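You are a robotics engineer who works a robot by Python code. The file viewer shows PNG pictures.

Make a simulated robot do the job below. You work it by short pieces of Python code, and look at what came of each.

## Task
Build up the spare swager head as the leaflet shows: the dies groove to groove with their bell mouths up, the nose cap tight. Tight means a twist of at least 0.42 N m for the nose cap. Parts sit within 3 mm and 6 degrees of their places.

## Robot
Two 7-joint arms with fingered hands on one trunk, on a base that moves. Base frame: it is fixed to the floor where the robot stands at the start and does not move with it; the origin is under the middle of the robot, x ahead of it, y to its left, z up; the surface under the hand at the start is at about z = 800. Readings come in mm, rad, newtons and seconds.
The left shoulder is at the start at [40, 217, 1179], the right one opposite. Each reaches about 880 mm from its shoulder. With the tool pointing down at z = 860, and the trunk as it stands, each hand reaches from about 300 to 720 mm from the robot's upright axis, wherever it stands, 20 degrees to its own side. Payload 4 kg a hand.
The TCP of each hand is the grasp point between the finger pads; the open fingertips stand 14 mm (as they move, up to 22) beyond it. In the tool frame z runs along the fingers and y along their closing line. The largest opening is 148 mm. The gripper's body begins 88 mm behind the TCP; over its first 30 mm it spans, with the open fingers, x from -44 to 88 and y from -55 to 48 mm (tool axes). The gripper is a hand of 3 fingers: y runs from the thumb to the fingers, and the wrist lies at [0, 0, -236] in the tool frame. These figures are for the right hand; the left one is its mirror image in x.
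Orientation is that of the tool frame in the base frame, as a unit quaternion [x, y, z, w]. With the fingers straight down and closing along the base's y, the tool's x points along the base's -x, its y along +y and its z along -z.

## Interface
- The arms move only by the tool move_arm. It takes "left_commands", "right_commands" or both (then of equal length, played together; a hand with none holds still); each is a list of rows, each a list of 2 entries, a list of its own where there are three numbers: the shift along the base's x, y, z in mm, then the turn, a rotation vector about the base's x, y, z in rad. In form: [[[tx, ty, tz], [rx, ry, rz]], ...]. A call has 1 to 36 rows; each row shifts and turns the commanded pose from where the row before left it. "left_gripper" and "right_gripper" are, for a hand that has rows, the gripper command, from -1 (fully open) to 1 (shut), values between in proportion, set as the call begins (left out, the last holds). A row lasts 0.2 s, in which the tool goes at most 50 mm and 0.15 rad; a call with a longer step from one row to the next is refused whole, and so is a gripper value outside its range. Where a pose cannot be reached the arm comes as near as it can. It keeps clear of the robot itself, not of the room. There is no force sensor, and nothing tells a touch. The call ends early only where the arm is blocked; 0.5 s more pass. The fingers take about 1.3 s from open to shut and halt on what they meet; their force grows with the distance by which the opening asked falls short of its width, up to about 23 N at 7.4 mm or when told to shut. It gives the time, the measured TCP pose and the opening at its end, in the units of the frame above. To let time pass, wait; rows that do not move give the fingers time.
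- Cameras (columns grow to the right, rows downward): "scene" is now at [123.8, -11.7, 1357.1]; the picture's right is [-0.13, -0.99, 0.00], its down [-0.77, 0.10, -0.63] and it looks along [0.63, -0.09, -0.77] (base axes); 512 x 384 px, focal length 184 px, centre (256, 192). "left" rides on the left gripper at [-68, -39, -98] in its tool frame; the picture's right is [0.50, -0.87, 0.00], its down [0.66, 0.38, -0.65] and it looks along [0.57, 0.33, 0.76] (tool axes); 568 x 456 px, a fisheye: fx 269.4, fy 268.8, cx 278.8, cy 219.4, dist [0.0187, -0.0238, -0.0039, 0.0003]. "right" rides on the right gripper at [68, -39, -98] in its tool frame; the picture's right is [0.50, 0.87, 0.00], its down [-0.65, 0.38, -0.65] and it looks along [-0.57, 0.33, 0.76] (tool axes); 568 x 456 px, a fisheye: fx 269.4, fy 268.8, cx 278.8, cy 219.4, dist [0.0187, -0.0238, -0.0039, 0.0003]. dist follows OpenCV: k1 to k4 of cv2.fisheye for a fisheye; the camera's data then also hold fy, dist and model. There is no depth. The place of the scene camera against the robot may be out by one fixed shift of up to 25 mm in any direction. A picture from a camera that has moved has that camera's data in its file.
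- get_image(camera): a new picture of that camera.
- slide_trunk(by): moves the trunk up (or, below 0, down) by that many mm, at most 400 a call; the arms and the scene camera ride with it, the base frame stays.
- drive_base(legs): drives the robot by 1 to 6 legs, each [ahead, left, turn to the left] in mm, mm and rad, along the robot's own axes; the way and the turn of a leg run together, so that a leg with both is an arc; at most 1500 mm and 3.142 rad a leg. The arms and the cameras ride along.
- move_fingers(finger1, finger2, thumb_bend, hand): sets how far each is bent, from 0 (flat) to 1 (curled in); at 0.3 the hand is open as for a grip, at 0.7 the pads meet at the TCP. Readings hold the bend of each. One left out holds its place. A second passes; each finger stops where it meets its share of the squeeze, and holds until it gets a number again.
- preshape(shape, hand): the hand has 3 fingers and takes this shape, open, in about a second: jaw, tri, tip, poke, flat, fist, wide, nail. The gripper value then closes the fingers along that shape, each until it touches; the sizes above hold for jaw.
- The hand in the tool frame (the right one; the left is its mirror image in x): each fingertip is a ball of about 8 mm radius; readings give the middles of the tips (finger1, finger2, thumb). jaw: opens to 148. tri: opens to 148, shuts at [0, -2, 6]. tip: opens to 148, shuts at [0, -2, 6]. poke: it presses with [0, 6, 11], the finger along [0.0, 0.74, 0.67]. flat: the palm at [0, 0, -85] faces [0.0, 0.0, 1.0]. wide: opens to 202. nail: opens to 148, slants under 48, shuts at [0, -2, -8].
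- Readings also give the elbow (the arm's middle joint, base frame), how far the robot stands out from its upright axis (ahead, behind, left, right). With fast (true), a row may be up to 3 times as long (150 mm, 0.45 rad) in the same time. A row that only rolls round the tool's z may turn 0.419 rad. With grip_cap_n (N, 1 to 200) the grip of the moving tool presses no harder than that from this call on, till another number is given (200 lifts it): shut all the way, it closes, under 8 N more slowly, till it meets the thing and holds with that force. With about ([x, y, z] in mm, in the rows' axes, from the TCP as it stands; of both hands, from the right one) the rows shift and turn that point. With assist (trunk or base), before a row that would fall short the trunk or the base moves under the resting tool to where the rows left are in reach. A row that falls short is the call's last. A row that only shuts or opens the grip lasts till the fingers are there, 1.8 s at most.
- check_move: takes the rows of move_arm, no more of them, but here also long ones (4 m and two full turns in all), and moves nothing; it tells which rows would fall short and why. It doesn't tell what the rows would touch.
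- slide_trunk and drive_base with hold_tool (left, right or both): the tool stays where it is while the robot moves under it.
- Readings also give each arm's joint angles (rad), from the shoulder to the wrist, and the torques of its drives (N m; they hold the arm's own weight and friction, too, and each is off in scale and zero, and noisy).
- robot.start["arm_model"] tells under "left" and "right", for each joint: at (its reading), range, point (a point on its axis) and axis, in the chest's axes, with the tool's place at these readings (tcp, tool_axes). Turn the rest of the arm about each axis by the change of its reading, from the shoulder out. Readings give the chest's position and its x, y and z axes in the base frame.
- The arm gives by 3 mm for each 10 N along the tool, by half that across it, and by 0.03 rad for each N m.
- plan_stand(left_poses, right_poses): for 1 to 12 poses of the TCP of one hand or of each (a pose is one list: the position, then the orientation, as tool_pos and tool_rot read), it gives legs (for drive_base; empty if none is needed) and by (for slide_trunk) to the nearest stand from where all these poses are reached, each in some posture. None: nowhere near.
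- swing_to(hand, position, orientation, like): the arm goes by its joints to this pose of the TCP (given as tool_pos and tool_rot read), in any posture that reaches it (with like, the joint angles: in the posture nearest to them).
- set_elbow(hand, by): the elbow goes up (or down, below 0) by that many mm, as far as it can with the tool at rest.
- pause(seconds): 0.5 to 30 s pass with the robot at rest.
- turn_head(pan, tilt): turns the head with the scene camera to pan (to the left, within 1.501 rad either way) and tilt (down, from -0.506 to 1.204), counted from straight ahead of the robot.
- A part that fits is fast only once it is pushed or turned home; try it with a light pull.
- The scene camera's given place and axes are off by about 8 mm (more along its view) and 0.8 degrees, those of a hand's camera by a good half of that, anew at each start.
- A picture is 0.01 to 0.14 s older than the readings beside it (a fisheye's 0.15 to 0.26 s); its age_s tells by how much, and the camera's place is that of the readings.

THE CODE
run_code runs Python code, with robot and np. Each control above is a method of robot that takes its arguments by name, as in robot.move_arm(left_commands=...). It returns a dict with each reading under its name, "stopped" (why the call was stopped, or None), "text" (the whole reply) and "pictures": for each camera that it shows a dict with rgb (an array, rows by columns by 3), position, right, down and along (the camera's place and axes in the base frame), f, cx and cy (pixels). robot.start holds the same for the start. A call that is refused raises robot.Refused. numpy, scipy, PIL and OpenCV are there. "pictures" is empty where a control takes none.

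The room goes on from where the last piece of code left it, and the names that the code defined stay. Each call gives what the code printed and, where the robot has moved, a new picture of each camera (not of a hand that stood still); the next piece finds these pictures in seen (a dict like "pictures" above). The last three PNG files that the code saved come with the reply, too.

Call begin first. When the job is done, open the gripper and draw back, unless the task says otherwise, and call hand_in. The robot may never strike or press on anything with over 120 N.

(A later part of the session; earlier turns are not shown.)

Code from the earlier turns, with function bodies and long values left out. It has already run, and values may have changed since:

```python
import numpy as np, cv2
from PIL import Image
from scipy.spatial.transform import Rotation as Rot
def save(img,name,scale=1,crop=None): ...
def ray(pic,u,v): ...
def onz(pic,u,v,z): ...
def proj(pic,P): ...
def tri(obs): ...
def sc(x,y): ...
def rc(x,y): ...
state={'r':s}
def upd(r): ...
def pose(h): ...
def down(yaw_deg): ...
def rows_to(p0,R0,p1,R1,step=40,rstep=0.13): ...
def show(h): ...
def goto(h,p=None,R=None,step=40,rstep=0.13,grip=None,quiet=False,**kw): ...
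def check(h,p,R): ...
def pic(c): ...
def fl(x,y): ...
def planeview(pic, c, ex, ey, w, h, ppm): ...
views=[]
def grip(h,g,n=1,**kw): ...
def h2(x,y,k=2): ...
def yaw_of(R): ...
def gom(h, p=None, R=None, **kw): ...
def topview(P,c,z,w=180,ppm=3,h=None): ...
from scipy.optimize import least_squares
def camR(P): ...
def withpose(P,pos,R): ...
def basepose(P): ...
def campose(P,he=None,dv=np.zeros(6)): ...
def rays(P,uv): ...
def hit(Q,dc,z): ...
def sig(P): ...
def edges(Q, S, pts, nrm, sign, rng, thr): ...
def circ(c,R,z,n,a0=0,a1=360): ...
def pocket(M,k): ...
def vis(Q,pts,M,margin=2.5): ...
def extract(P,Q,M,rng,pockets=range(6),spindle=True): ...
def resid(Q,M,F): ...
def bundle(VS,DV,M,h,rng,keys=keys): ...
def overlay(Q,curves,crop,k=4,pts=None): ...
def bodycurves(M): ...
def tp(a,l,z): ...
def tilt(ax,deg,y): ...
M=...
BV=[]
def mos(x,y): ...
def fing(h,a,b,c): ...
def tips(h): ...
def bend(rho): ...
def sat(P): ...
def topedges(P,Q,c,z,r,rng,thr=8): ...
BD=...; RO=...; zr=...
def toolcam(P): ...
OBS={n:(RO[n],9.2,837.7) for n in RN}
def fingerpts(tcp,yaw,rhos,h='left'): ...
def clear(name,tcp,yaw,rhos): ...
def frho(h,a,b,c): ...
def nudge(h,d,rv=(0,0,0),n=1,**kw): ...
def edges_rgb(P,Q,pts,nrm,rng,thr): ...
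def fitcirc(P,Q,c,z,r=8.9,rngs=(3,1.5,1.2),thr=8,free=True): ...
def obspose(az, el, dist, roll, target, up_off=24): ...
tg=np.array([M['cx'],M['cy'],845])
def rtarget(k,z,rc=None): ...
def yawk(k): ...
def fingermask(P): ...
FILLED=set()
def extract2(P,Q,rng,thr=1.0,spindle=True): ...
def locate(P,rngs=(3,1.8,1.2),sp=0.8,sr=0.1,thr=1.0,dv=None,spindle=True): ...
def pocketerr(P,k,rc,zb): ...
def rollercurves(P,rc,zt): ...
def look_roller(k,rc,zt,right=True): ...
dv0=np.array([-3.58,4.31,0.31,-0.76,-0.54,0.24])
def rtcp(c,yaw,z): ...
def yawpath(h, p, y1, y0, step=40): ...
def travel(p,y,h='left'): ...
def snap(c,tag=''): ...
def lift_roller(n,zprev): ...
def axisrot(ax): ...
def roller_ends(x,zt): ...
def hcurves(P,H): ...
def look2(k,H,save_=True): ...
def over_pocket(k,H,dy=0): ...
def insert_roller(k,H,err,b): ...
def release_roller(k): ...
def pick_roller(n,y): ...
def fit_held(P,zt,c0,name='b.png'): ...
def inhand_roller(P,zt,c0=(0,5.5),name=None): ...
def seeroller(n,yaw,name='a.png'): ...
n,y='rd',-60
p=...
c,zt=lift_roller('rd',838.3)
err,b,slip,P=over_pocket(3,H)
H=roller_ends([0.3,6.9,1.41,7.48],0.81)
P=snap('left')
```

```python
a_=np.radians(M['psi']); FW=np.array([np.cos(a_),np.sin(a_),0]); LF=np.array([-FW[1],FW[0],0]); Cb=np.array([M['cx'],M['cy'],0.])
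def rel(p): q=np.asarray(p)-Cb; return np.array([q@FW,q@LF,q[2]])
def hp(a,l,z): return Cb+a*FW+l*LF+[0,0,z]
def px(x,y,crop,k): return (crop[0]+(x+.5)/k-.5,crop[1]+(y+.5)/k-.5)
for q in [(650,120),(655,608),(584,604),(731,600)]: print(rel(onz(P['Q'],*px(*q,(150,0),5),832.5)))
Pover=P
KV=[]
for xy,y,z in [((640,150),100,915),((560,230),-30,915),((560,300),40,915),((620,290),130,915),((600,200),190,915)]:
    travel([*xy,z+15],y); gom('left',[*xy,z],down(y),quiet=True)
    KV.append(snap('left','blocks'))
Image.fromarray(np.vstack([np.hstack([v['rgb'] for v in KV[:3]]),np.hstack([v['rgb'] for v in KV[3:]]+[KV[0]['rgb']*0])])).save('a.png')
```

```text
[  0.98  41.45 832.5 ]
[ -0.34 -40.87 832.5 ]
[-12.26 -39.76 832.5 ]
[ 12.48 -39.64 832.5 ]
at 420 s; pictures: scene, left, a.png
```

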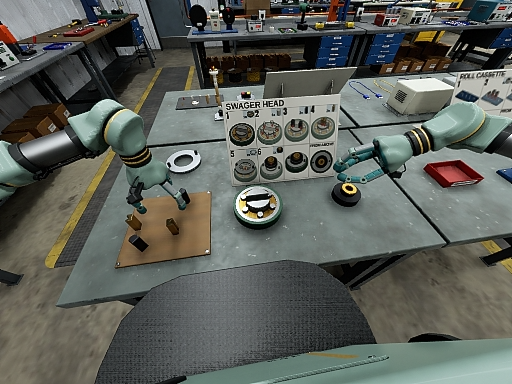

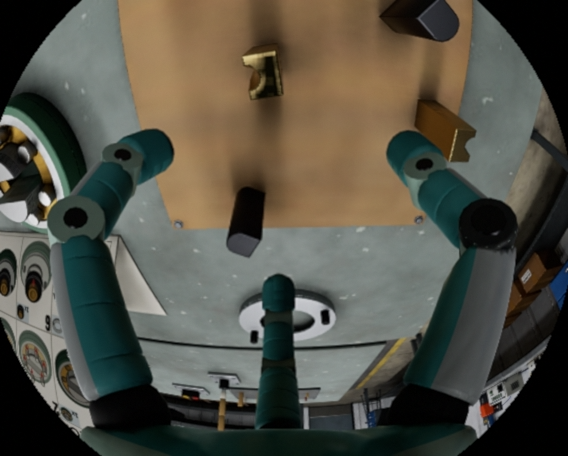

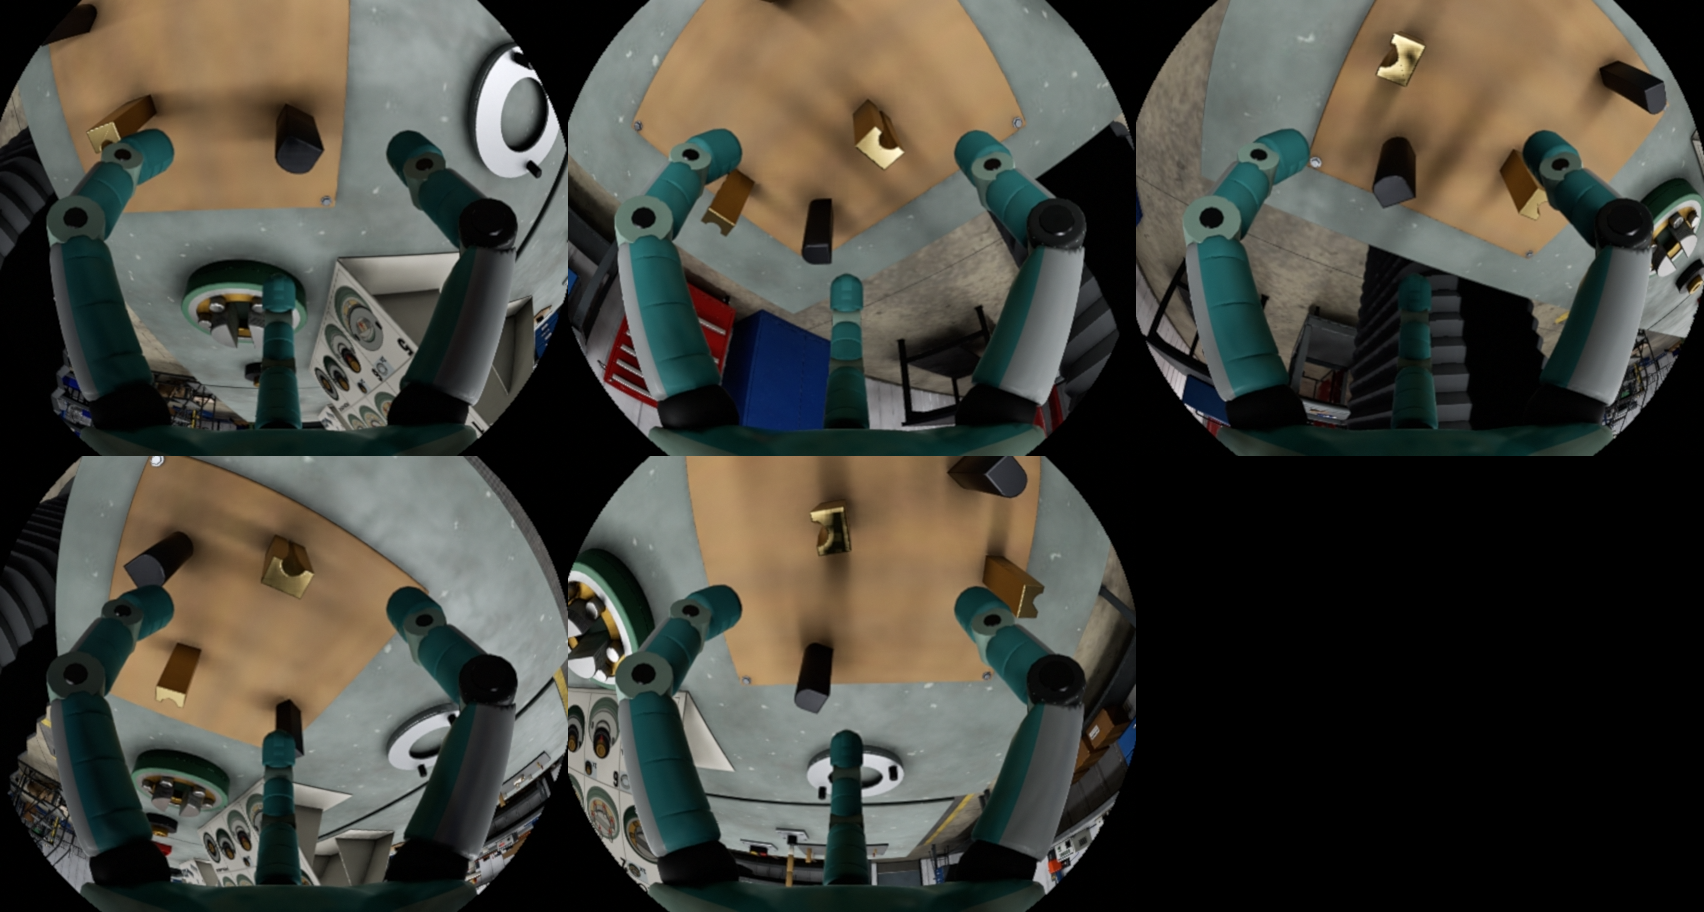

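```python
DIM={'h':dict(W=23.3,L=24.0,Rc=13.0,Hh=60.),'d':dict(W=23.8,L=16.5,Rg=6.8,Hh=60.)}
def outline(kind,D):
    # anticlockwise seen from above; u across, v outward
    W,L=D['W']/2,D['L']/2
    if kind=='d': return np.array([[-W,-L],[W,-L],[W,L],[-W,L]])
    a0=np.arcsin(min(1,W/D['Rc'])); a=np.linspace(a0,-a0,13)
    return np.vstack([[[-W,-L],[W,-L]],np.stack([D['Rc']*np.sin(a),L-D['Rc']+D['Rc']*np.cos(a)],1)])
def samples(kind,D,camloc):
    # (i,j,s,zi,zj): point between outline vertices i and j at heights zi, zj (fractions of the height below the top)
    O=outline(kind,D); n=len(O); S=[]; fv=[]
    for i in range(n):
        d=O[(i+1)%n]-O[i]; nr=np.array([d[1],-d[0]]); fv.append((camloc[:2]-O[i])@nr/np.linalg.norm(nr)>1)
    for i in range(n):
        j=(i+1)%n; l=np.linalg.norm(O[j]-O[i]); ss=np.linspace(1.5/l,1-1.5/l,int(l/1.2)) if l>6 else [0.25,0.75]
        for s_ in ss:
            uu=(O[i]+(O[j]-O[i])*s_)[0]
            if not(kind=='d' and i==0 and abs(uu)<D['Rg']+1.2): S.append((i,j,s_,0,0))
            if fv[i] and not(kind=='d' and i==0 and abs(uu)<4): S.append((i,j,s_,1,1))
        sharp=(kind=='d' or i<2)
        if (fv[i]!=fv[i-1]) or (sharp and fv[i]):
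            for s_ in np.linspace(0.05,0.95,22): S.append((i,i,s_,0,1))
    return np.array(S)
def spts(kind,D,S):
    O=outline(kind,D); i=S[:,0].astype(int); j=S[:,1].astype(int)
    A=np.c_[O[i],-S[:,3]*D['Hh']]; B=np.c_[O[j],-S[:,4]*D['Hh']]; T_=B-A
    return A+T_*S[:,2:3],T_/np.linalg.norm(T_,axis=1)[:,None]
def bedges(P,Q,kind,D,t,R,rng,thr=5,keep=None):
    S=samples(kind,D,R.inv().apply(Q['position']-t)); X,T_=spts(kind,D,S); X=t+R.apply(X); T_=R.apply(T_)
    v=X-Q['position']; v/=np.linalg.norm(v,axis=1)[:,None]; N=np.cross(v,T_); sn=np.linalg.norm(N,axis=1); N/=sn[:,None]
    m=(sn>0.15)&((v@Q['along'])>0.55)
    if keep is not None: m&=keep(X,S)
    if m.sum()<3: return None
    S,X,N=S[m],X[m],N[m]
    U,ok=edges_rgb(P,Q,X,N,rng,thr); S=S[ok]
    if len(U)<3: return None
    g=fingermask(P)[np.round(U[:,1]).astype(int),np.round(U[:,0]).astype(int)]==0
    if g.sum()<3: return None
    return S[g],U[g],rays(P,U[g])
def bres(Q,kind,D,t,R,F):
    S,U,dc=F; X,T_=spts(kind,D,S); X=t+R.apply(X); T_=R.apply(T_)
    d=dc@np.array([Q['right'],Q['down'],Q['along']]); N=np.cross(d,T_); N/=np.linalg.norm(N,axis=1)[:,None]
    return ((X-Q['position'])*N).sum(1)
def bcurves(kind,D,t,R,camera=None):
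    S=samples(kind,D,R.inv().apply(camera-t)); return [t+R.apply(spts(kind,D,S)[0])]
def Rz(d): return Rot.from_euler('z',d,degrees=True)
# x, y, azimuth of +v
BP={'hB':np.array([652.3,150.7,-135.3]),'hA':np.array([539.5,311.5,34.5]),'dB':np.array([546.4,210.9,80.3]),'dA':np.array([618.2,317.9,-102.5])}
ztop=866.4
def bpose(x,z): return np.array([x[0],x[1],z]),Rz(x[2]-90)
AV=BV+KV; AD=np.vstack([BD,np.zeros((len(KV),6))]); names=list(BP)
rob=lambda r: np.sign(r)*np.sqrt(0.5*np.log1p(r**2/0.5))
for rng in (2.5,1.5,1.0):
    FF=[]
    for i,P in enumerate(AV):
        Q=campose(P,None,AD[i])
        for n in names:
            if np.linalg.norm(Q['position']-bpose(BP[n],ztop)[0])>230: continue
            F=bedges(P,Q,n[0],DIM[n[0]],*bpose(BP[n],ztop),rng)
            if F is not None: FF.append((i,n,F))
    def unpack(x):
        D={'h':dict(W=x[13],L=x[14],Rc=x[15],Hh=x[16]),'d':dict(W=x[17],L=x[18],Rg=6.8,Hh=x[19])}
        return {n:x[3*k:3*k+3] for k,n in enumerate(names)},x[12],D,x[20:].reshape(-1,6)
    def f(x):
        B,z,D,dv=unpack(x); Qs=[campose(P,None,d) for P,d in zip(AV,dv)]
        r=np.concatenate([bres(Qs[i],n[0],D[n[0]],*bpose(B[n],z),F) for i,n,F in FF])/0.6
        return np.r_[rob(r),(dv/np.array([.7,.7,.7,.1,.1,.1])).ravel()]
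    h_,d_=DIM['h'],DIM['d']
    so=least_squares(f,np.r_[np.concatenate([BP[n] for n in names]),ztop,h_['W'],h_['L'],h_['Rc'],h_['Hh'],d_['W'],d_['L'],d_['Hh'],AD.ravel()],x_scale='jac',max_nfev=15)
    BP,ztop,DIM,AD=unpack(so.x)
print(BP,ztop,DIM,np.median(abs(so.fun))*0.6)
def bshow(P,Q,kind,t,R,half=45,k=5,F=None):
    u,v=proj(Q,t+R.apply([0,0,-25])).round().astype(int); u=np.clip(u,half,568-half); v=np.clip(v,half,456-half)
    return overlay(Q,bcurves(kind,DIM[kind],t,R,Q['position']),(u-half,v-half,u+half,v+half),k,None if F is None else F[1])
ims=[bshow(AV[i],campose(AV[i],None,AD[i]),n[0],*bpose(BP[n],ztop),45,6) for i,n in [(5,'hB'),(7,'hA'),(3,'hB'),(6,'dB'),(8,'dA'),(7,'dA')]]
Image.fromarray(np.vstack([np.hstack(ims[:3]),np.hstack(ims[3:])])).save('a.png')
```

```text
{'hB': array([ 652.51,  151.68, -137.15]), 'hA': array([538.63, 310.82,  33.64]), 'dB': array([546.62, 210.86,  78.53]), 'dA': array([ 618.2 ,  317.87, -104.41])} 867.0405936846273 {'h': {'W': np.float64(23.33129233454235), 'L': np.float64(22.29498398049337), 'Rc': np.float64(13.922355799112328), 'Hh': np.float64(58.53522332588447)}, 'd': {'W': np.float64(23.73122999585903), 'L': np.float64(16.566982855371148), 'Rg': 6.8, 'Hh': np.float64(58.210355255518905)}} 0.18005411134311042
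at 420 s; pictures: a.png
```

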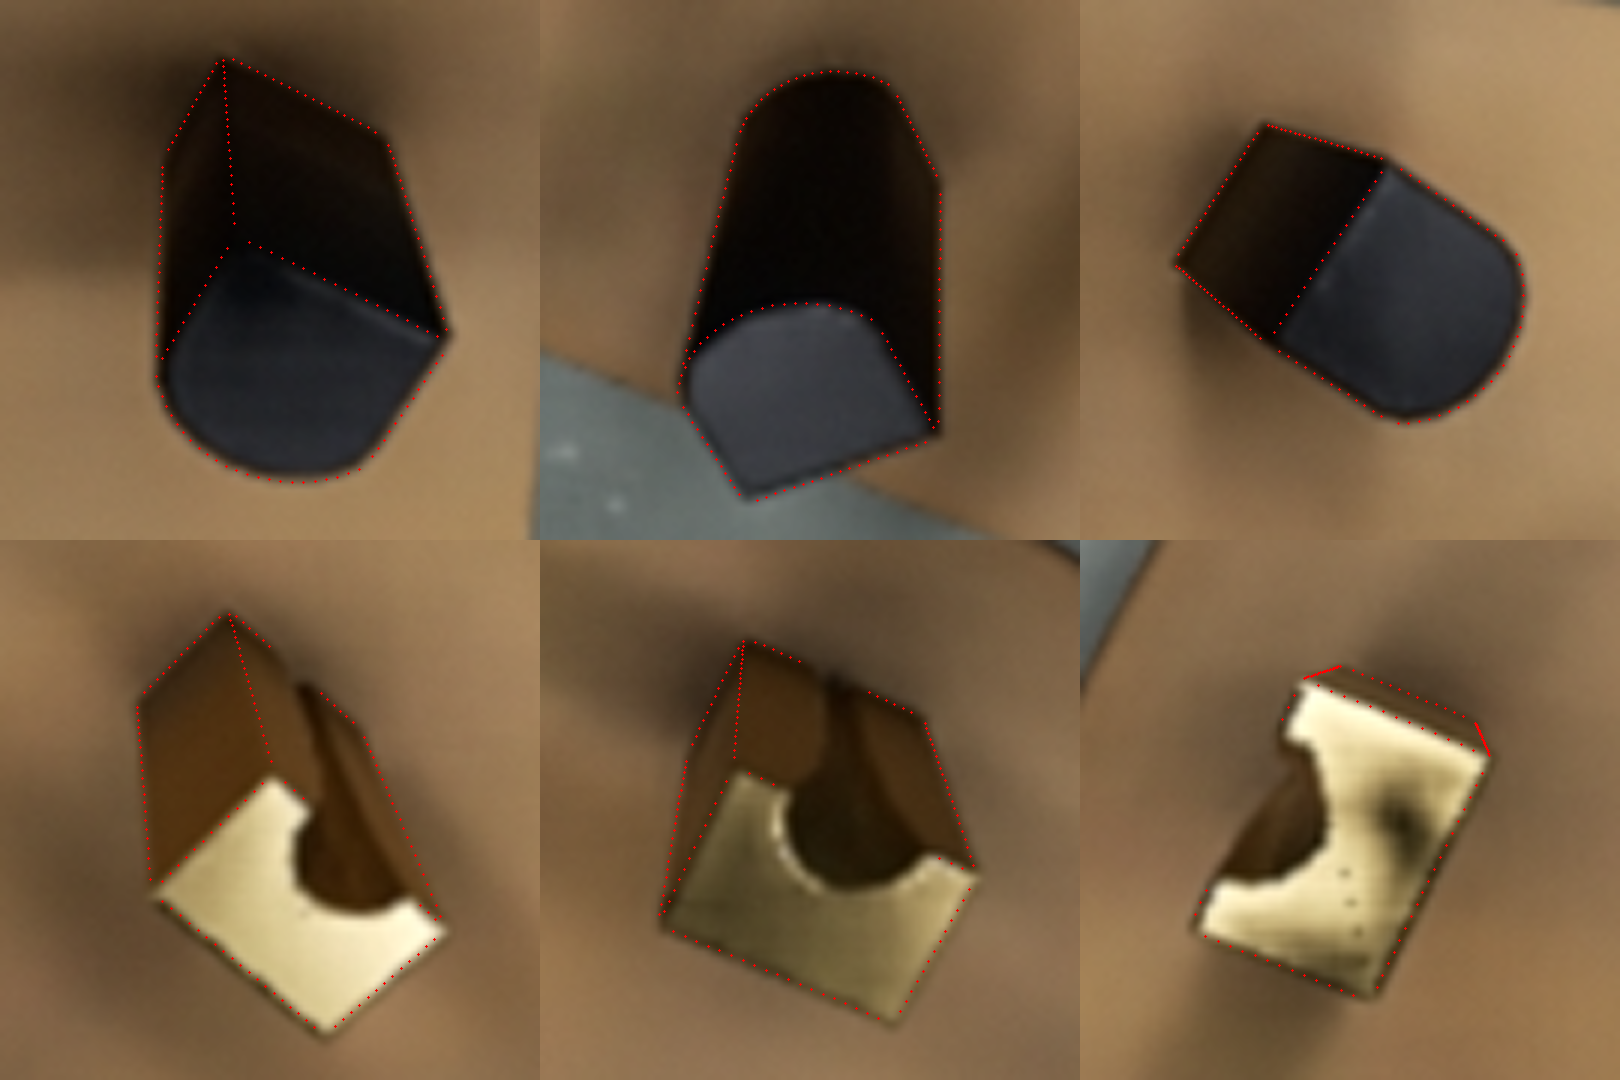

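```python
DIM['h']['Hh']=58.6; DIM['d']['Hh']=58.4
pO,RO_=obspose(-108,20,330,0,tg,28); gom('right',pO,RO_)
def bfit(P,Q,kind,t,R,sig6,rngs=(3,1.6,1.0),thr=5,keep=None,Q2=None):
    D=DIM[kind]; x=np.zeros(6); sig6=np.array(sig6,float)
    mk=lambda x:(t+x[:3],Rot.from_rotvec(np.radians(x[3:]))*R)
    for rng in rngs:
        F=bedges(P,Q,kind,D,*mk(x),rng,thr,keep)
        so=least_squares(lambda x:np.r_[rob(bres(Q,kind,D,*mk(x),F)/0.5),x/sig6],x,x_scale=sig6); x=so.x
    r=bres(Q,kind,D,*mk(x),F); bfit.q=(len(r),int((abs(r)<0.35).sum())); bfit.F=F; bfit.x=x
    bfit.sd=np.sqrt(np.diag(np.linalg.inv(so.jac.T@so.jac)))
    return mk(x)
def gyaw(n,az):
    y=az-90 if n[0]=='h' else az+90
    return (y+110)%360-110
def goff(n): return np.array([0.3,-2.2+DIM[n[0]]['L']/2])
def seeblock(n,name='a.png'):
    P=snap('left'); Q=campose(P); t,R=bfit(P,Q,n[0],*bpose(BP[n],ztop),[3,3,0.5,0.2,0.2,4])
    az=BP[n][2]+bfit.x[5]; y=gyaw(n,az); p,Rt=P['bp']
    err=(t-down(y).apply([*goff(n),0]))[:2]-p[:2]; rv=(down(y)*Rt.inv()).as_rotvec()
    print('tcp',p,'vs survey',bfit.x[[0,1,2,5]],bfit.q,'to go',err,np.degrees(rv))
    if name: Image.fromarray(bshow(P,Q,n[0],t,R,65,6,bfit.F)).save(name)
    P['part']=(t,R)
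    return err,rv,p,P
def approach_block(n):
    y=gyaw(n,BP[n][2]); tc=lambda z:np.array([*BP[n][:2],z])-down(y).apply([*goff(n),0])
    print('clear',clear(n,tc(867),y,(31,31,18)))
    travel(tc(930),y); frho('left',31,31,18)
    gom('left',tc(905),down(y),step=15,quiet=True)
    err,rv,p,P=seeblock(n); assert np.hypot(*err)<5 and bfit.q[1]>0.5*bfit.q[0]
    nudge('left',[*err,886-p[2]],rv,n=3)
    err,rv,p,P=seeblock(n); assert np.hypot(*err)<3.5 and bfit.q[1]>0.5*bfit.q[0]
    nudge('left',[*err,867.5-p[2]],n=3)
    for i in range(6):
        err,rv,p,P=seeblock(n)
        if np.hypot(*err)<0.5 and abs(p[2]-867.3)<1.0: break
        nudge('left',[*err*0.8,(867.3-p[2])*0.6])
    return P
Pg=approach_block('hB')
```

```text
right t 421.4 pos [ 456.9 -242.1  969.8] cmd-err [ 0.65  1.85 -1.09] rot-err deg [ 0.01 -0.05 -0.24] w 11.0 stopped None
clear 49.895176748636985
tcp [658.48 157.17 904.35] vs survey [ 0.38 -0.5   0.12 -0.36] (169, 133) to go [0.8  0.28] [ 0.12  0.16 -0.39]
tcp [659.17 158.72 886.39] vs survey [ 1.02 -0.19  0.05 -0.35] (165, 131) to go [ 0.75 -0.96] [-0.11 -0.29  0.19]
tcp [658.9  158.89 867.76] vs survey [ 0.05  0.05  0.32 -0.05] (147, 121) to go [ 0.01 -0.86] [-0.08 -0.28  0.53]
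tcp [660.15 157.76 867.04] vs survey [ 1.22 -0.01  0.01 -0.12] (151, 135) to go [-0.06  0.2 ] [-0.1  -0.28  0.47]
at 430 s; pictures: scene, right, left, a.png
```

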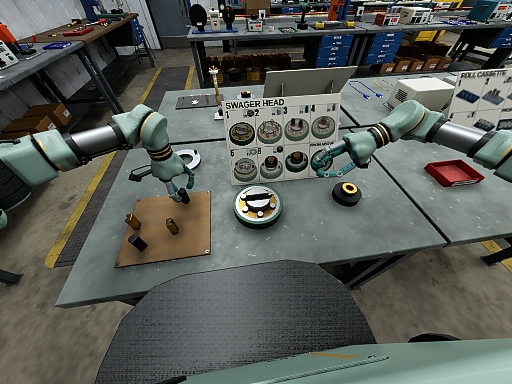

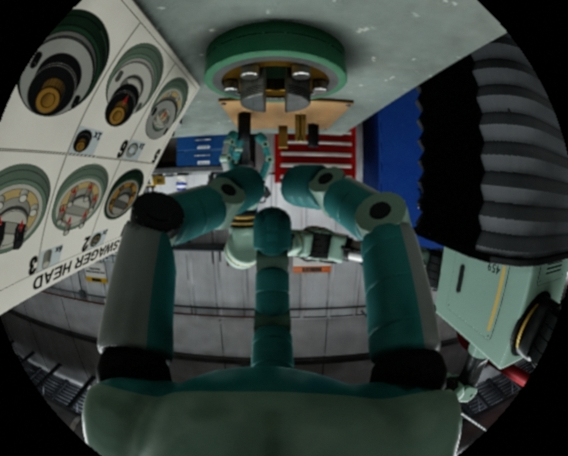

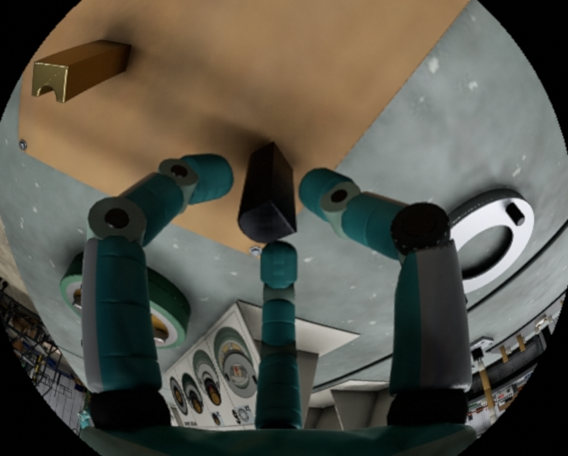

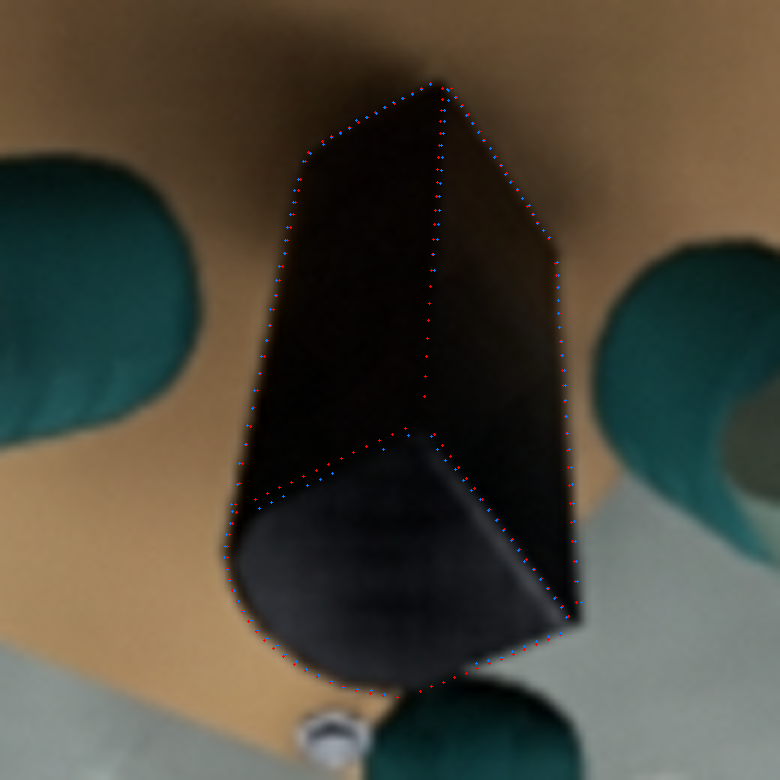

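```python
def part_in_tool(P):
    p,R=P['bp']; t,Rp=P['part']; return R.inv().apply(t-p),R.inv()*Rp
def held_block(P,kind,G,sig6=(2,2,0.4,4,4,4),rngs=(2.5,1.5,1.0),name='b.png',thr=4):
    Qt=toolcam(P); t,R=bfit(P,Qt,kind,*G,sig6,rngs,thr)
    print('held: top',t,'foot',t+R.apply([0,0,-DIM[kind]['Hh']]),'change',bfit.x,bfit.q,'sd',bfit.sd)
    if name: Image.fromarray(bshow(P,Qt,kind,t,R,65,6,bfit.F)).save(name)
    return t,R
G0=part_in_tool(Pg); print(G0[0])
frho('left',24.5,24.5,12); P=snap('left'); G=held_block(P,'h',G0,name='a.png'); print(tips('left').ravel())
frho('left',19.8,19.8,8.6); P=snap('left'); G=held_block(P,'h',G0,name='b.png'); print(tips('left').ravel())
nudge('left',[0,0,15],n=4); P=snap('left'); G=held_block(P,'h',G,name='c.png'); print(tips('left').ravel())
```

```text
[0.18 8.85 0.01]
held: top [0.56 8.58 0.11] foot [ 0.07  8.11 58.71] change [ 0.37 -0.27  0.1   0.19 -0.78  0.14] (113, 91) sd [0.31 0.18 0.35 0.17 0.29 0.5 ]
[-20.4  12.1   5.4  20.6  13.3   6.3  -0.1 -13.    6.3]
held: top [0.12 8.74 0.1 ] foot [-0.03  8.2  58.69] change [-0.07 -0.11  0.09  0.26 -0.44  0.28] (89, 76) sd [0.34 0.25 0.36 0.23 0.31 0.54]
[-17.8  10.2   6.1  18.8  10.4   5.9   0.6 -10.    6. ]
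held: top [-2.57 10.99  0.32] foot [-6.57  6.41 58.6 ] change [-2.69  2.25  0.22  3.93 -3.82  0.79] (73, 51) sd [0.77 0.27 0.38 0.28 0.83 0.63]
[-18.6  11.2   5.5  17.9  10.6   6.    0.6 -10.    6. ]
at 435 s; pictures: scene, left, a.png, b.png, c.png
```

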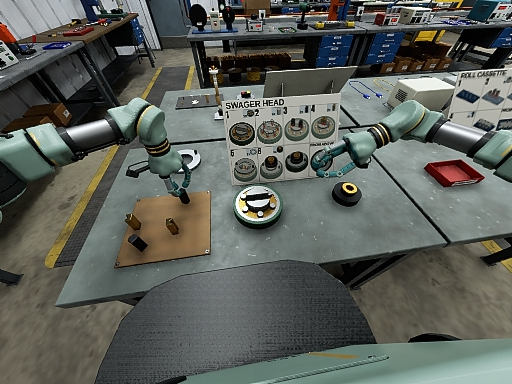

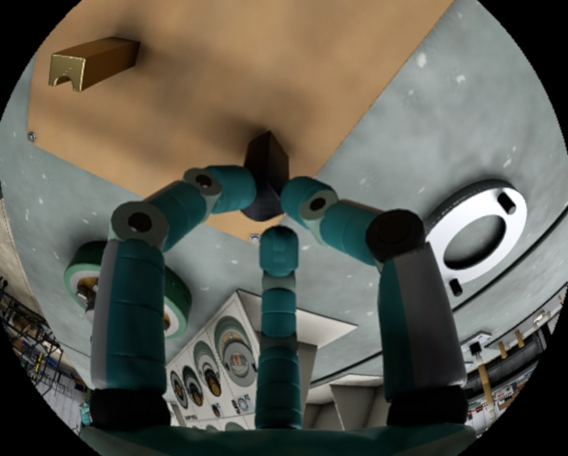

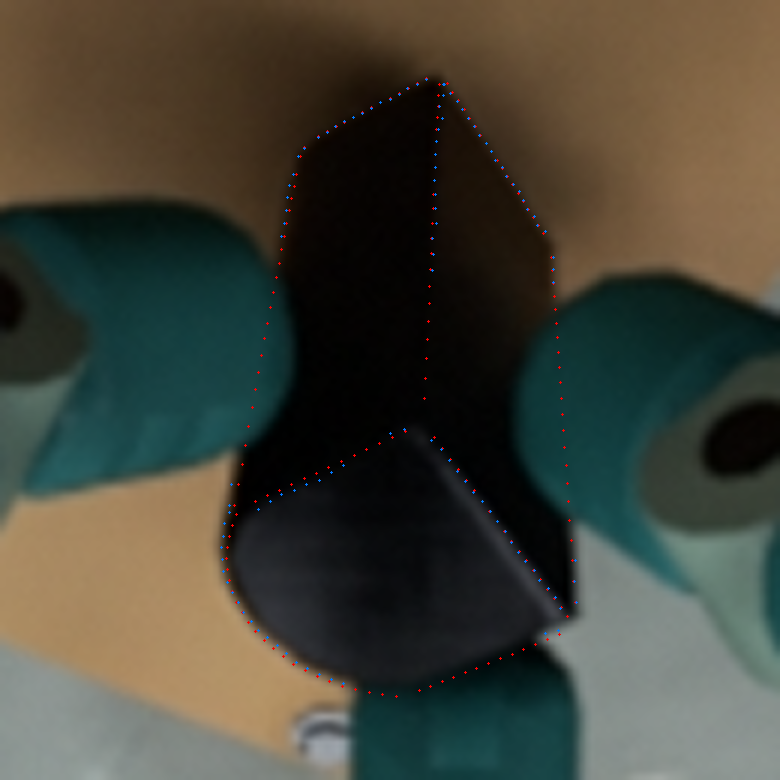

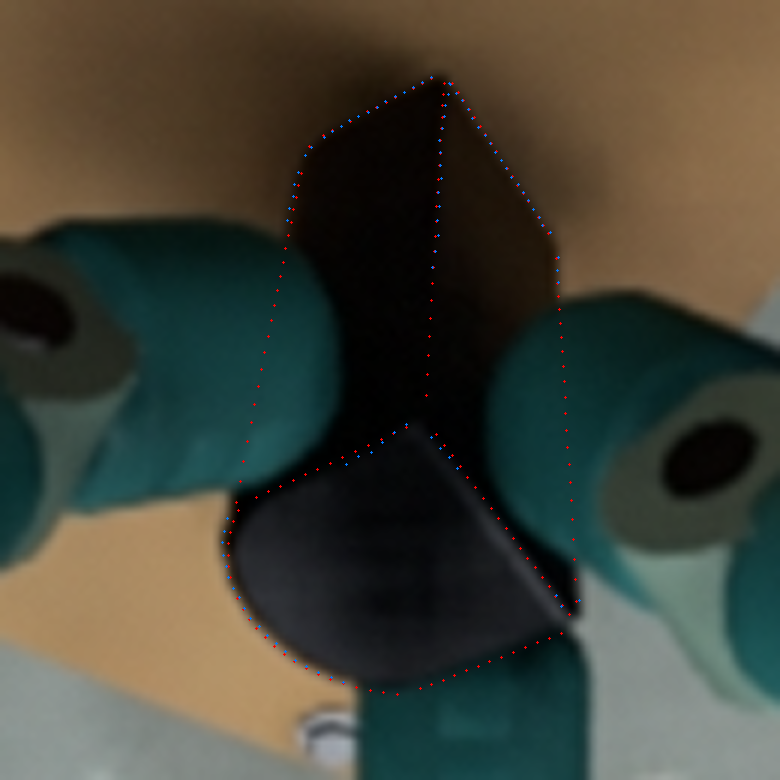

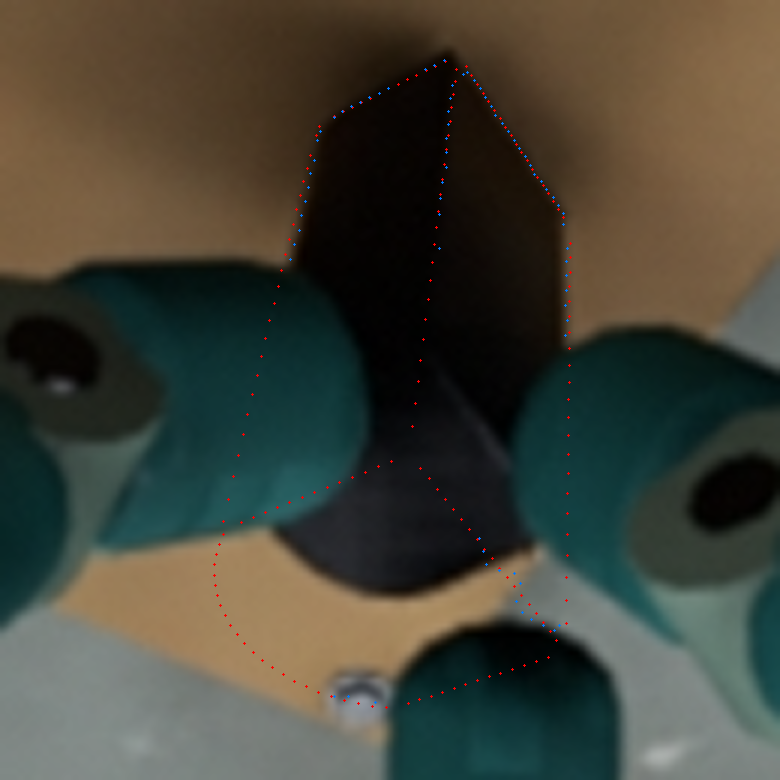

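```python
frho('left',31,31,18)
def settle_block(n):
    err,rv,p,P=seeblock(n); assert np.hypot(*err)<3.5 and bfit.q[1]>0.5*bfit.q[0]
    nudge('left',[*err,866.3-p[2]],rv,n=3)
    for i in range(6):
        err,rv,p,P=seeblock(n)
        if np.hypot(*err)<0.5 and abs(p[2]-866.3)<1.0: break
        nudge('left',[*err*0.8,(866.3-p[2])*0.6])
    return P
Pg=settle_block('hB'); G0=part_in_tool(Pg); print(G0[0])
frho('left',23,23,11); print(tips('left').ravel())
frho('left',16.5,16.5,8.0); P=snap('left'); G=held_block(P,'h',G0,name='b.png'); print(tips('left').ravel(),state['r']['left_bend'])
nudge('left',[0,0,5],n=3); P=snap('left'); G=held_block(P,'h',G,name='c.png'); print(tips('left').ravel())
```

```text
tcp [659.78 157.22 881.54] vs survey [-1.79  0.22  0.   -0.46] (162, 137) to go [-2.66  0.94] [-0.1  -0.26  0.1 ]
tcp [656.41 158.5  865.27] vs survey [-1.68  0.33 -0.09  0.  ] (146, 127) to go [ 0.76 -0.18] [-0.    0.15  0.44]
tcp [657.22 158.01 866.64] vs survey [-0.81  0.22  0.03  0.38] (149, 120) to go [0.79 0.24] [0.1  0.16 0.82]
tcp [657.79 157.41 866.65] vs survey [-1.44 -0.14  0.24  0.35] (156, 131) to go [-0.41  0.47] [0.03 0.21 0.83]
tcp [657.34 157.81 866.15] vs survey [-1.43 -0.17  0.17  0.02] (151, 121) to go [0.09 0.  ] [0.03 0.21 0.5 ]
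[ 0.44  8.87 -1.08]
[-21.2  11.8   5.7  22.4  12.8   6.1  -0.5 -11.6   6. ]
held: top [-1.3   8.05 -1.03] foot [-0.36  8.51 57.56] change [-1.74 -0.82  0.05 -0.5   1.13 -0.18] (80, 73) sd [0.49 0.32 0.38 0.29 0.46 0.54]
[-17.2   8.9   7.9  18.9   8.9   6.9  -0.3  -8.4   4.6] [0.63, 0.63, 0.69]
held: top [-1.67  8.01 -1.03] foot [-0.3   6.4  57.53] change [-0.37 -0.03  0.    2.03  0.42 -0.09] (81, 76) sd [0.47 0.32 0.38 0.3  0.44 0.53]
[-17.2   8.9   7.9  18.9   8.9   6.9  -0.3  -8.4   4.6]
at 446 s; pictures: scene, left, a.png, b.png, c.png
```

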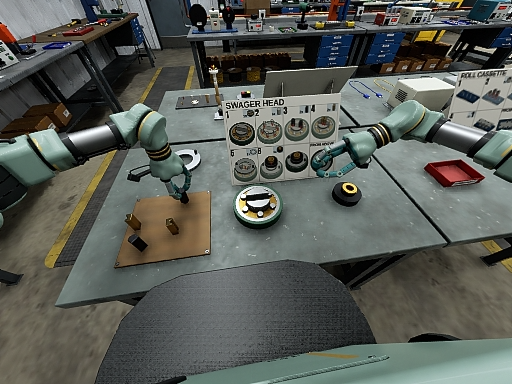

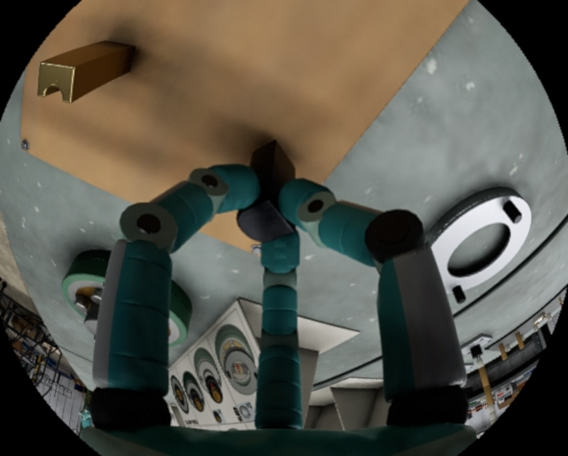

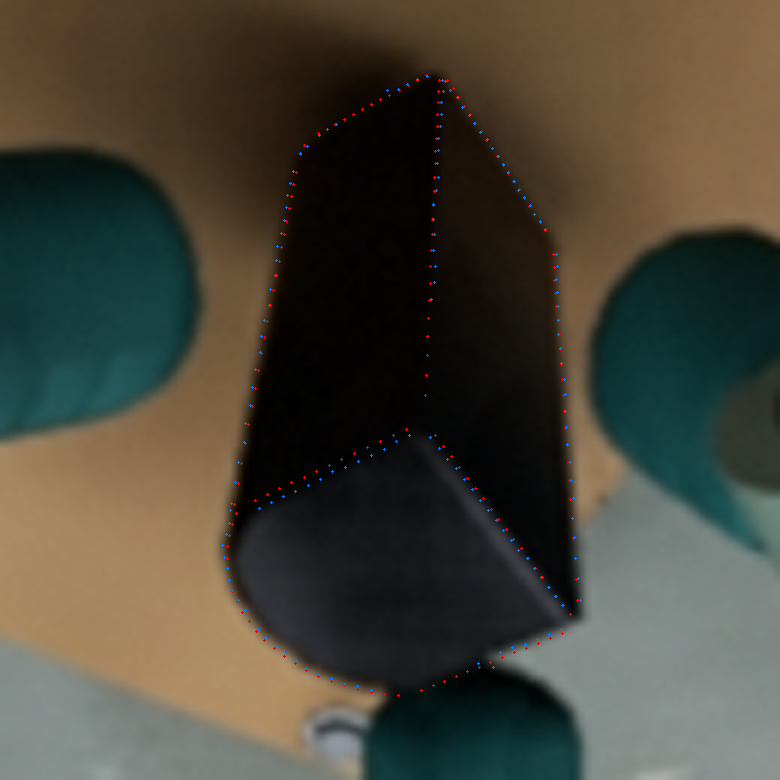

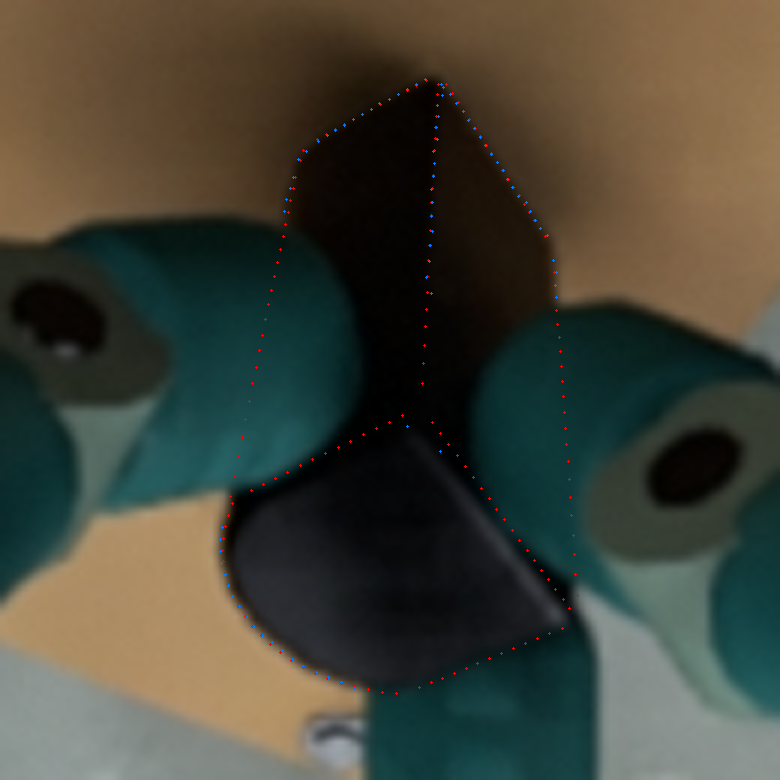

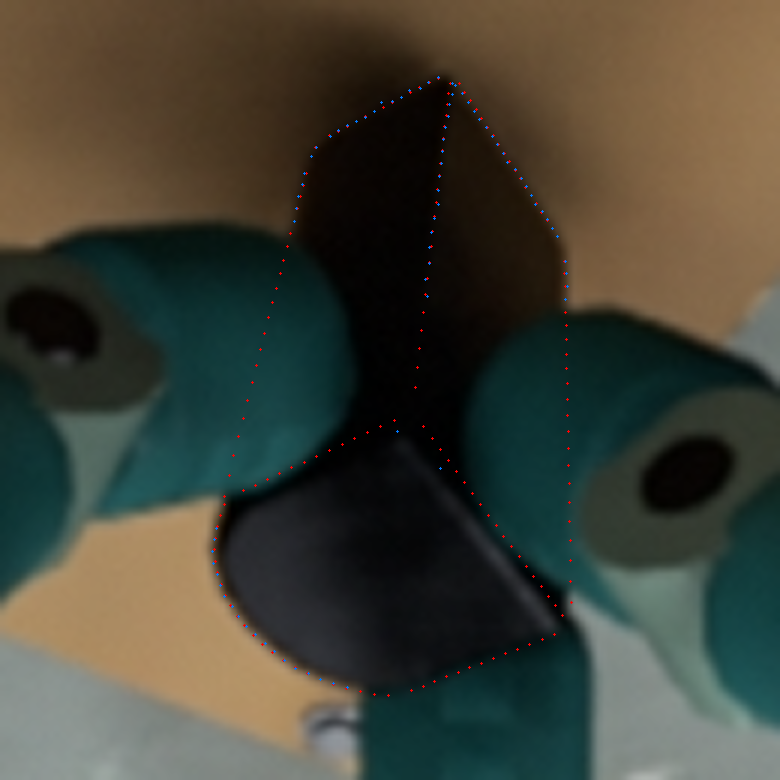

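```python
def fingermask(P):
    if 'fm2' not in P:
        a=cv2.GaussianBlur(P['rgb'],(0,0),1.0).astype(float); r,g,b=a[...,0],a[...,1],a[...,2]
        m=((b>r*1.45+5)&(g>r*1.45+5)&(b>g*0.86)).astype(np.uint8)
        P['fm2']=cv2.dilate(m,np.ones((5,5),np.uint8))
    return P['fm2']
def toolpart(kind,zt,c=None):
    # ideal pose of a block in the tool frame
    c=goff(kind) if c is None else c
    R=Rot.from_matrix(np.array([[-1,0,0],[0,1,0],[0,0,-1.]]).T) if kind=='h' else Rot.from_matrix(np.array([[1,0,0],[0,-1,0],[0,0,-1.]]).T)
    return np.array([*c,zt]),R
nudge('left',[0,0,30],n=4); P=snap('left'); G=held_block(P,'h',(G0[0],G[1]),sig6=(1,1.5,0.5,4,4,4),name='a.png')
nudge('left',[0,0,50],n=4); P=snap('left'); G=held_block(P,'h',(G0[0],G[1]),sig6=(1,1.5,0.5,4,4,4),name='b.png')
print(np.degrees((G[1]*toolpart('h',0)[1].inv()).as_rotvec()),tips('left').ravel())
```

```text
held: top [-0.08  8.92 -0.72] foot [-0.19  6.49 57.83] change [-0.52  0.05  0.36  0.8  -1.45 -0.01] (93, 74) sd [0.33 0.27 0.43 0.25 0.28 0.52]
held: top [-1.2   8.27 -0.77] foot [-0.1   6.44 57.79] change [-1.64 -0.6   0.31 -0.59  1.17  0.23] (85, 78) sd [0.47 0.34 0.43 0.31 0.43 0.55]
[ 1.78  1.08 -0.52] [-17.2   8.9   7.9  18.9   8.9   6.9  -0.3  -8.4   4.6]
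at 449 s; pictures: scene, left, a.png, b.png
```

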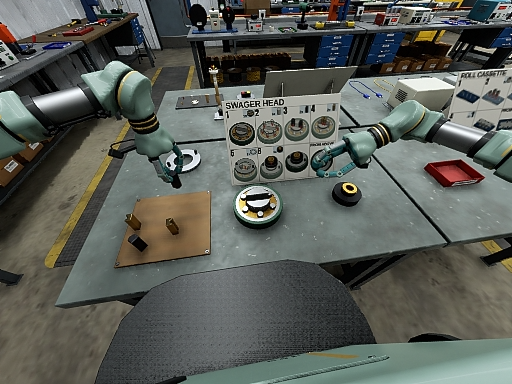

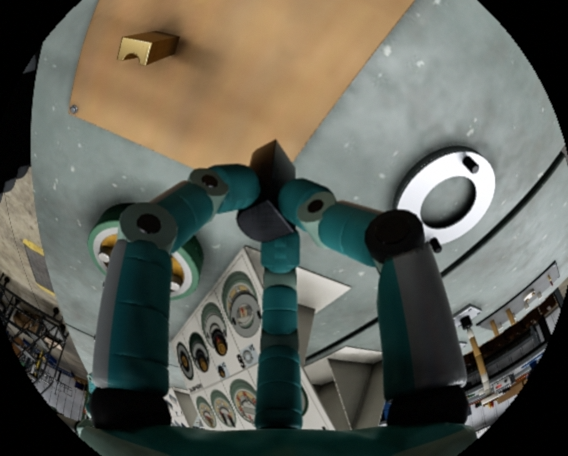

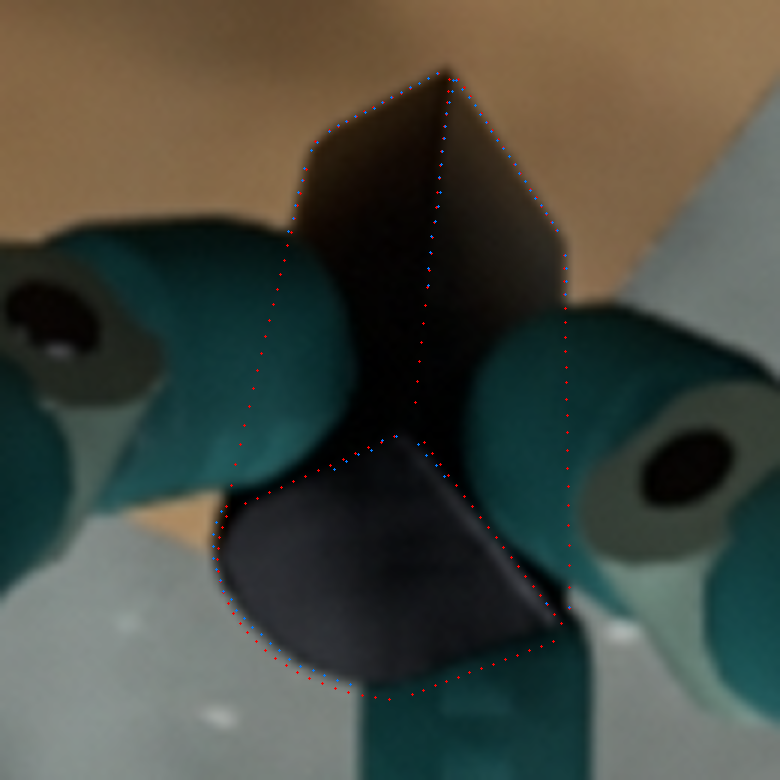

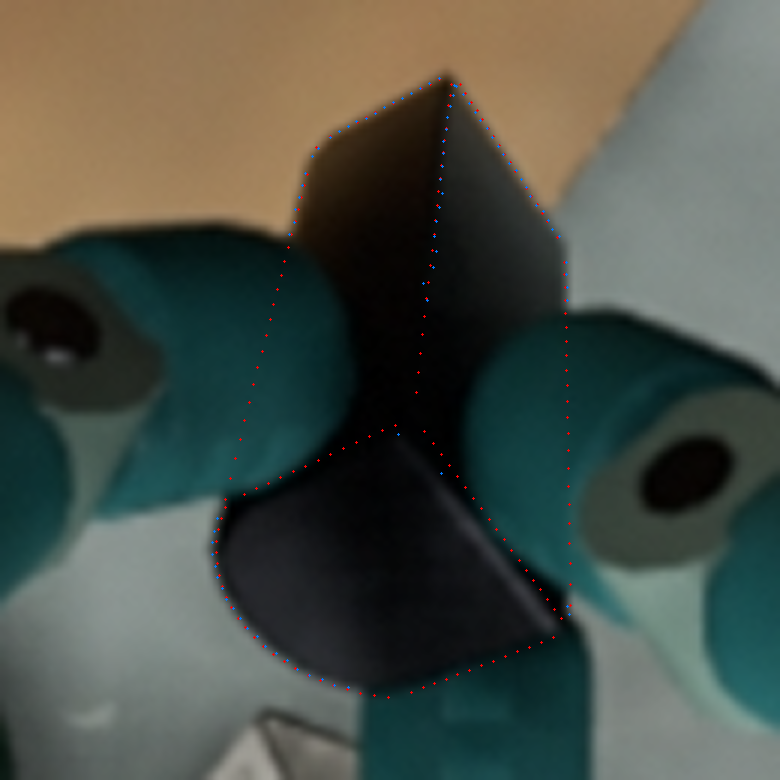

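```python
def mkG(kind,top,foot,yawdeg):
    top=np.array(top,float); ax=np.array([foot[0]-top[0],foot[1]-top[1],DIM[kind]['Hh']])
    return top,axisrot(ax)*Rz(yawdeg)*toolpart(kind,0)[1]
G=mkG('h',[-0.4,8.7,-0.7],[-0.15,6.45],-0.5)
PR=snap('right'); locate(PR,(6,4,3,2),sp=4,sr=0.5,thr=0.15,dv=dv0); print(PR['dv'],PR['fit']); RQ=PR['Q']
def btarget(kind,G,side,l,zfoot):
    Rp=Rz(M['psi']+(0 if side>0 else 180)); R=Rp*G[1].inv()
    top=hp(0,side*l,zfoot+DIM[kind]['Hh']); return top-R.apply(G[0]),R
def lookb(kind,G,side,l,save_=True,spindle=True):
    P=snap('left'); p,R=locate(P,spindle=spindle); t=p+R.apply(G[0]); Rp=R*G[1]; foot=t+Rp.apply([0,0,-DIM[kind]['Hh']])
    rv=(Rz(M['psi']+(0 if side>0 else 180))*Rp.inv()).as_rotvec()
    err=(hp(0,side*l,0)-foot)[:2]
    print(' foot',rel(foot),'top',rel(t),'turn to go',np.degrees([rv@FW,rv@LF,rv[2]]),'fit',P['fit'])
    P['part']=(t,Rp)
    if save_:
        a=overlay(P['Q'],bodycurves(M)+bcurves(kind,DIM[kind],t,Rp,P['Q']['position']),(205,120,345,260),6)
        PR=snap('right'); RQ['rgb']=PR['rgb']; u,v=proj(RQ,hp(0,side*l,max(870,foot[2]+10))).round().astype(int)
        rg=dict(RQ); rg['rgb']=(255*(PR['rgb']/255.)**0.65).astype(np.uint8)
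        a=np.hstack([a,overlay(rg,bodycurves(M)+bcurves(kind,DIM[kind],t,Rp,RQ['position']),(u-35,v-42,u+35,v+42),10)[::-1,::-1]])
        Image.fromarray(a).save('a.png')
    return err,rv,foot,P
del OBS['hB']
p,R=btarget('h',G,-1,29.3,890); travel(p,162); gom('left',p,R)
err,rv,foot,P=lookb('h',G,-1,29.3,False)
nudge('left',[*err,870-foot[2]],rv,n=3)
err,rv,foot,P=lookb('h',G,-1,29.3)
G2=held_block(P,'h',G,sig6=(0.5,1,0.3,2,2,2))
```

```text
[-3.28  6.07  2.12 -1.47  0.35  0.32] (186, 61)
left t 452.6 pos [507.3 -86.9 946.4] cmd-err [-0.04  0.54 -1.17] rot-err deg [-0.28  0.02  0.05] w 9.3 stopped None
 foot [ -0.1  -29.91 888.99] top [ -0.25 -29.54 947.59] turn to go [ 0.36  0.15 -0.04] fit (233, 224)
 foot [ -1.52 -28.43 869.48] top [ -1.64 -28.2  928.08] turn to go [ 0.23  0.12 -0.07] fit (215, 200)
held: top [-0.71  9.02 -0.56] foot [-2.4   4.22 57.82] change [-0.31  0.32  0.14  2.51 -1.85 -0.84] (60, 50) sd [0.25 0.22 0.27 0.38 0.27 1.14]
at 455 s; pictures: scene, left, a.png, b.png
```

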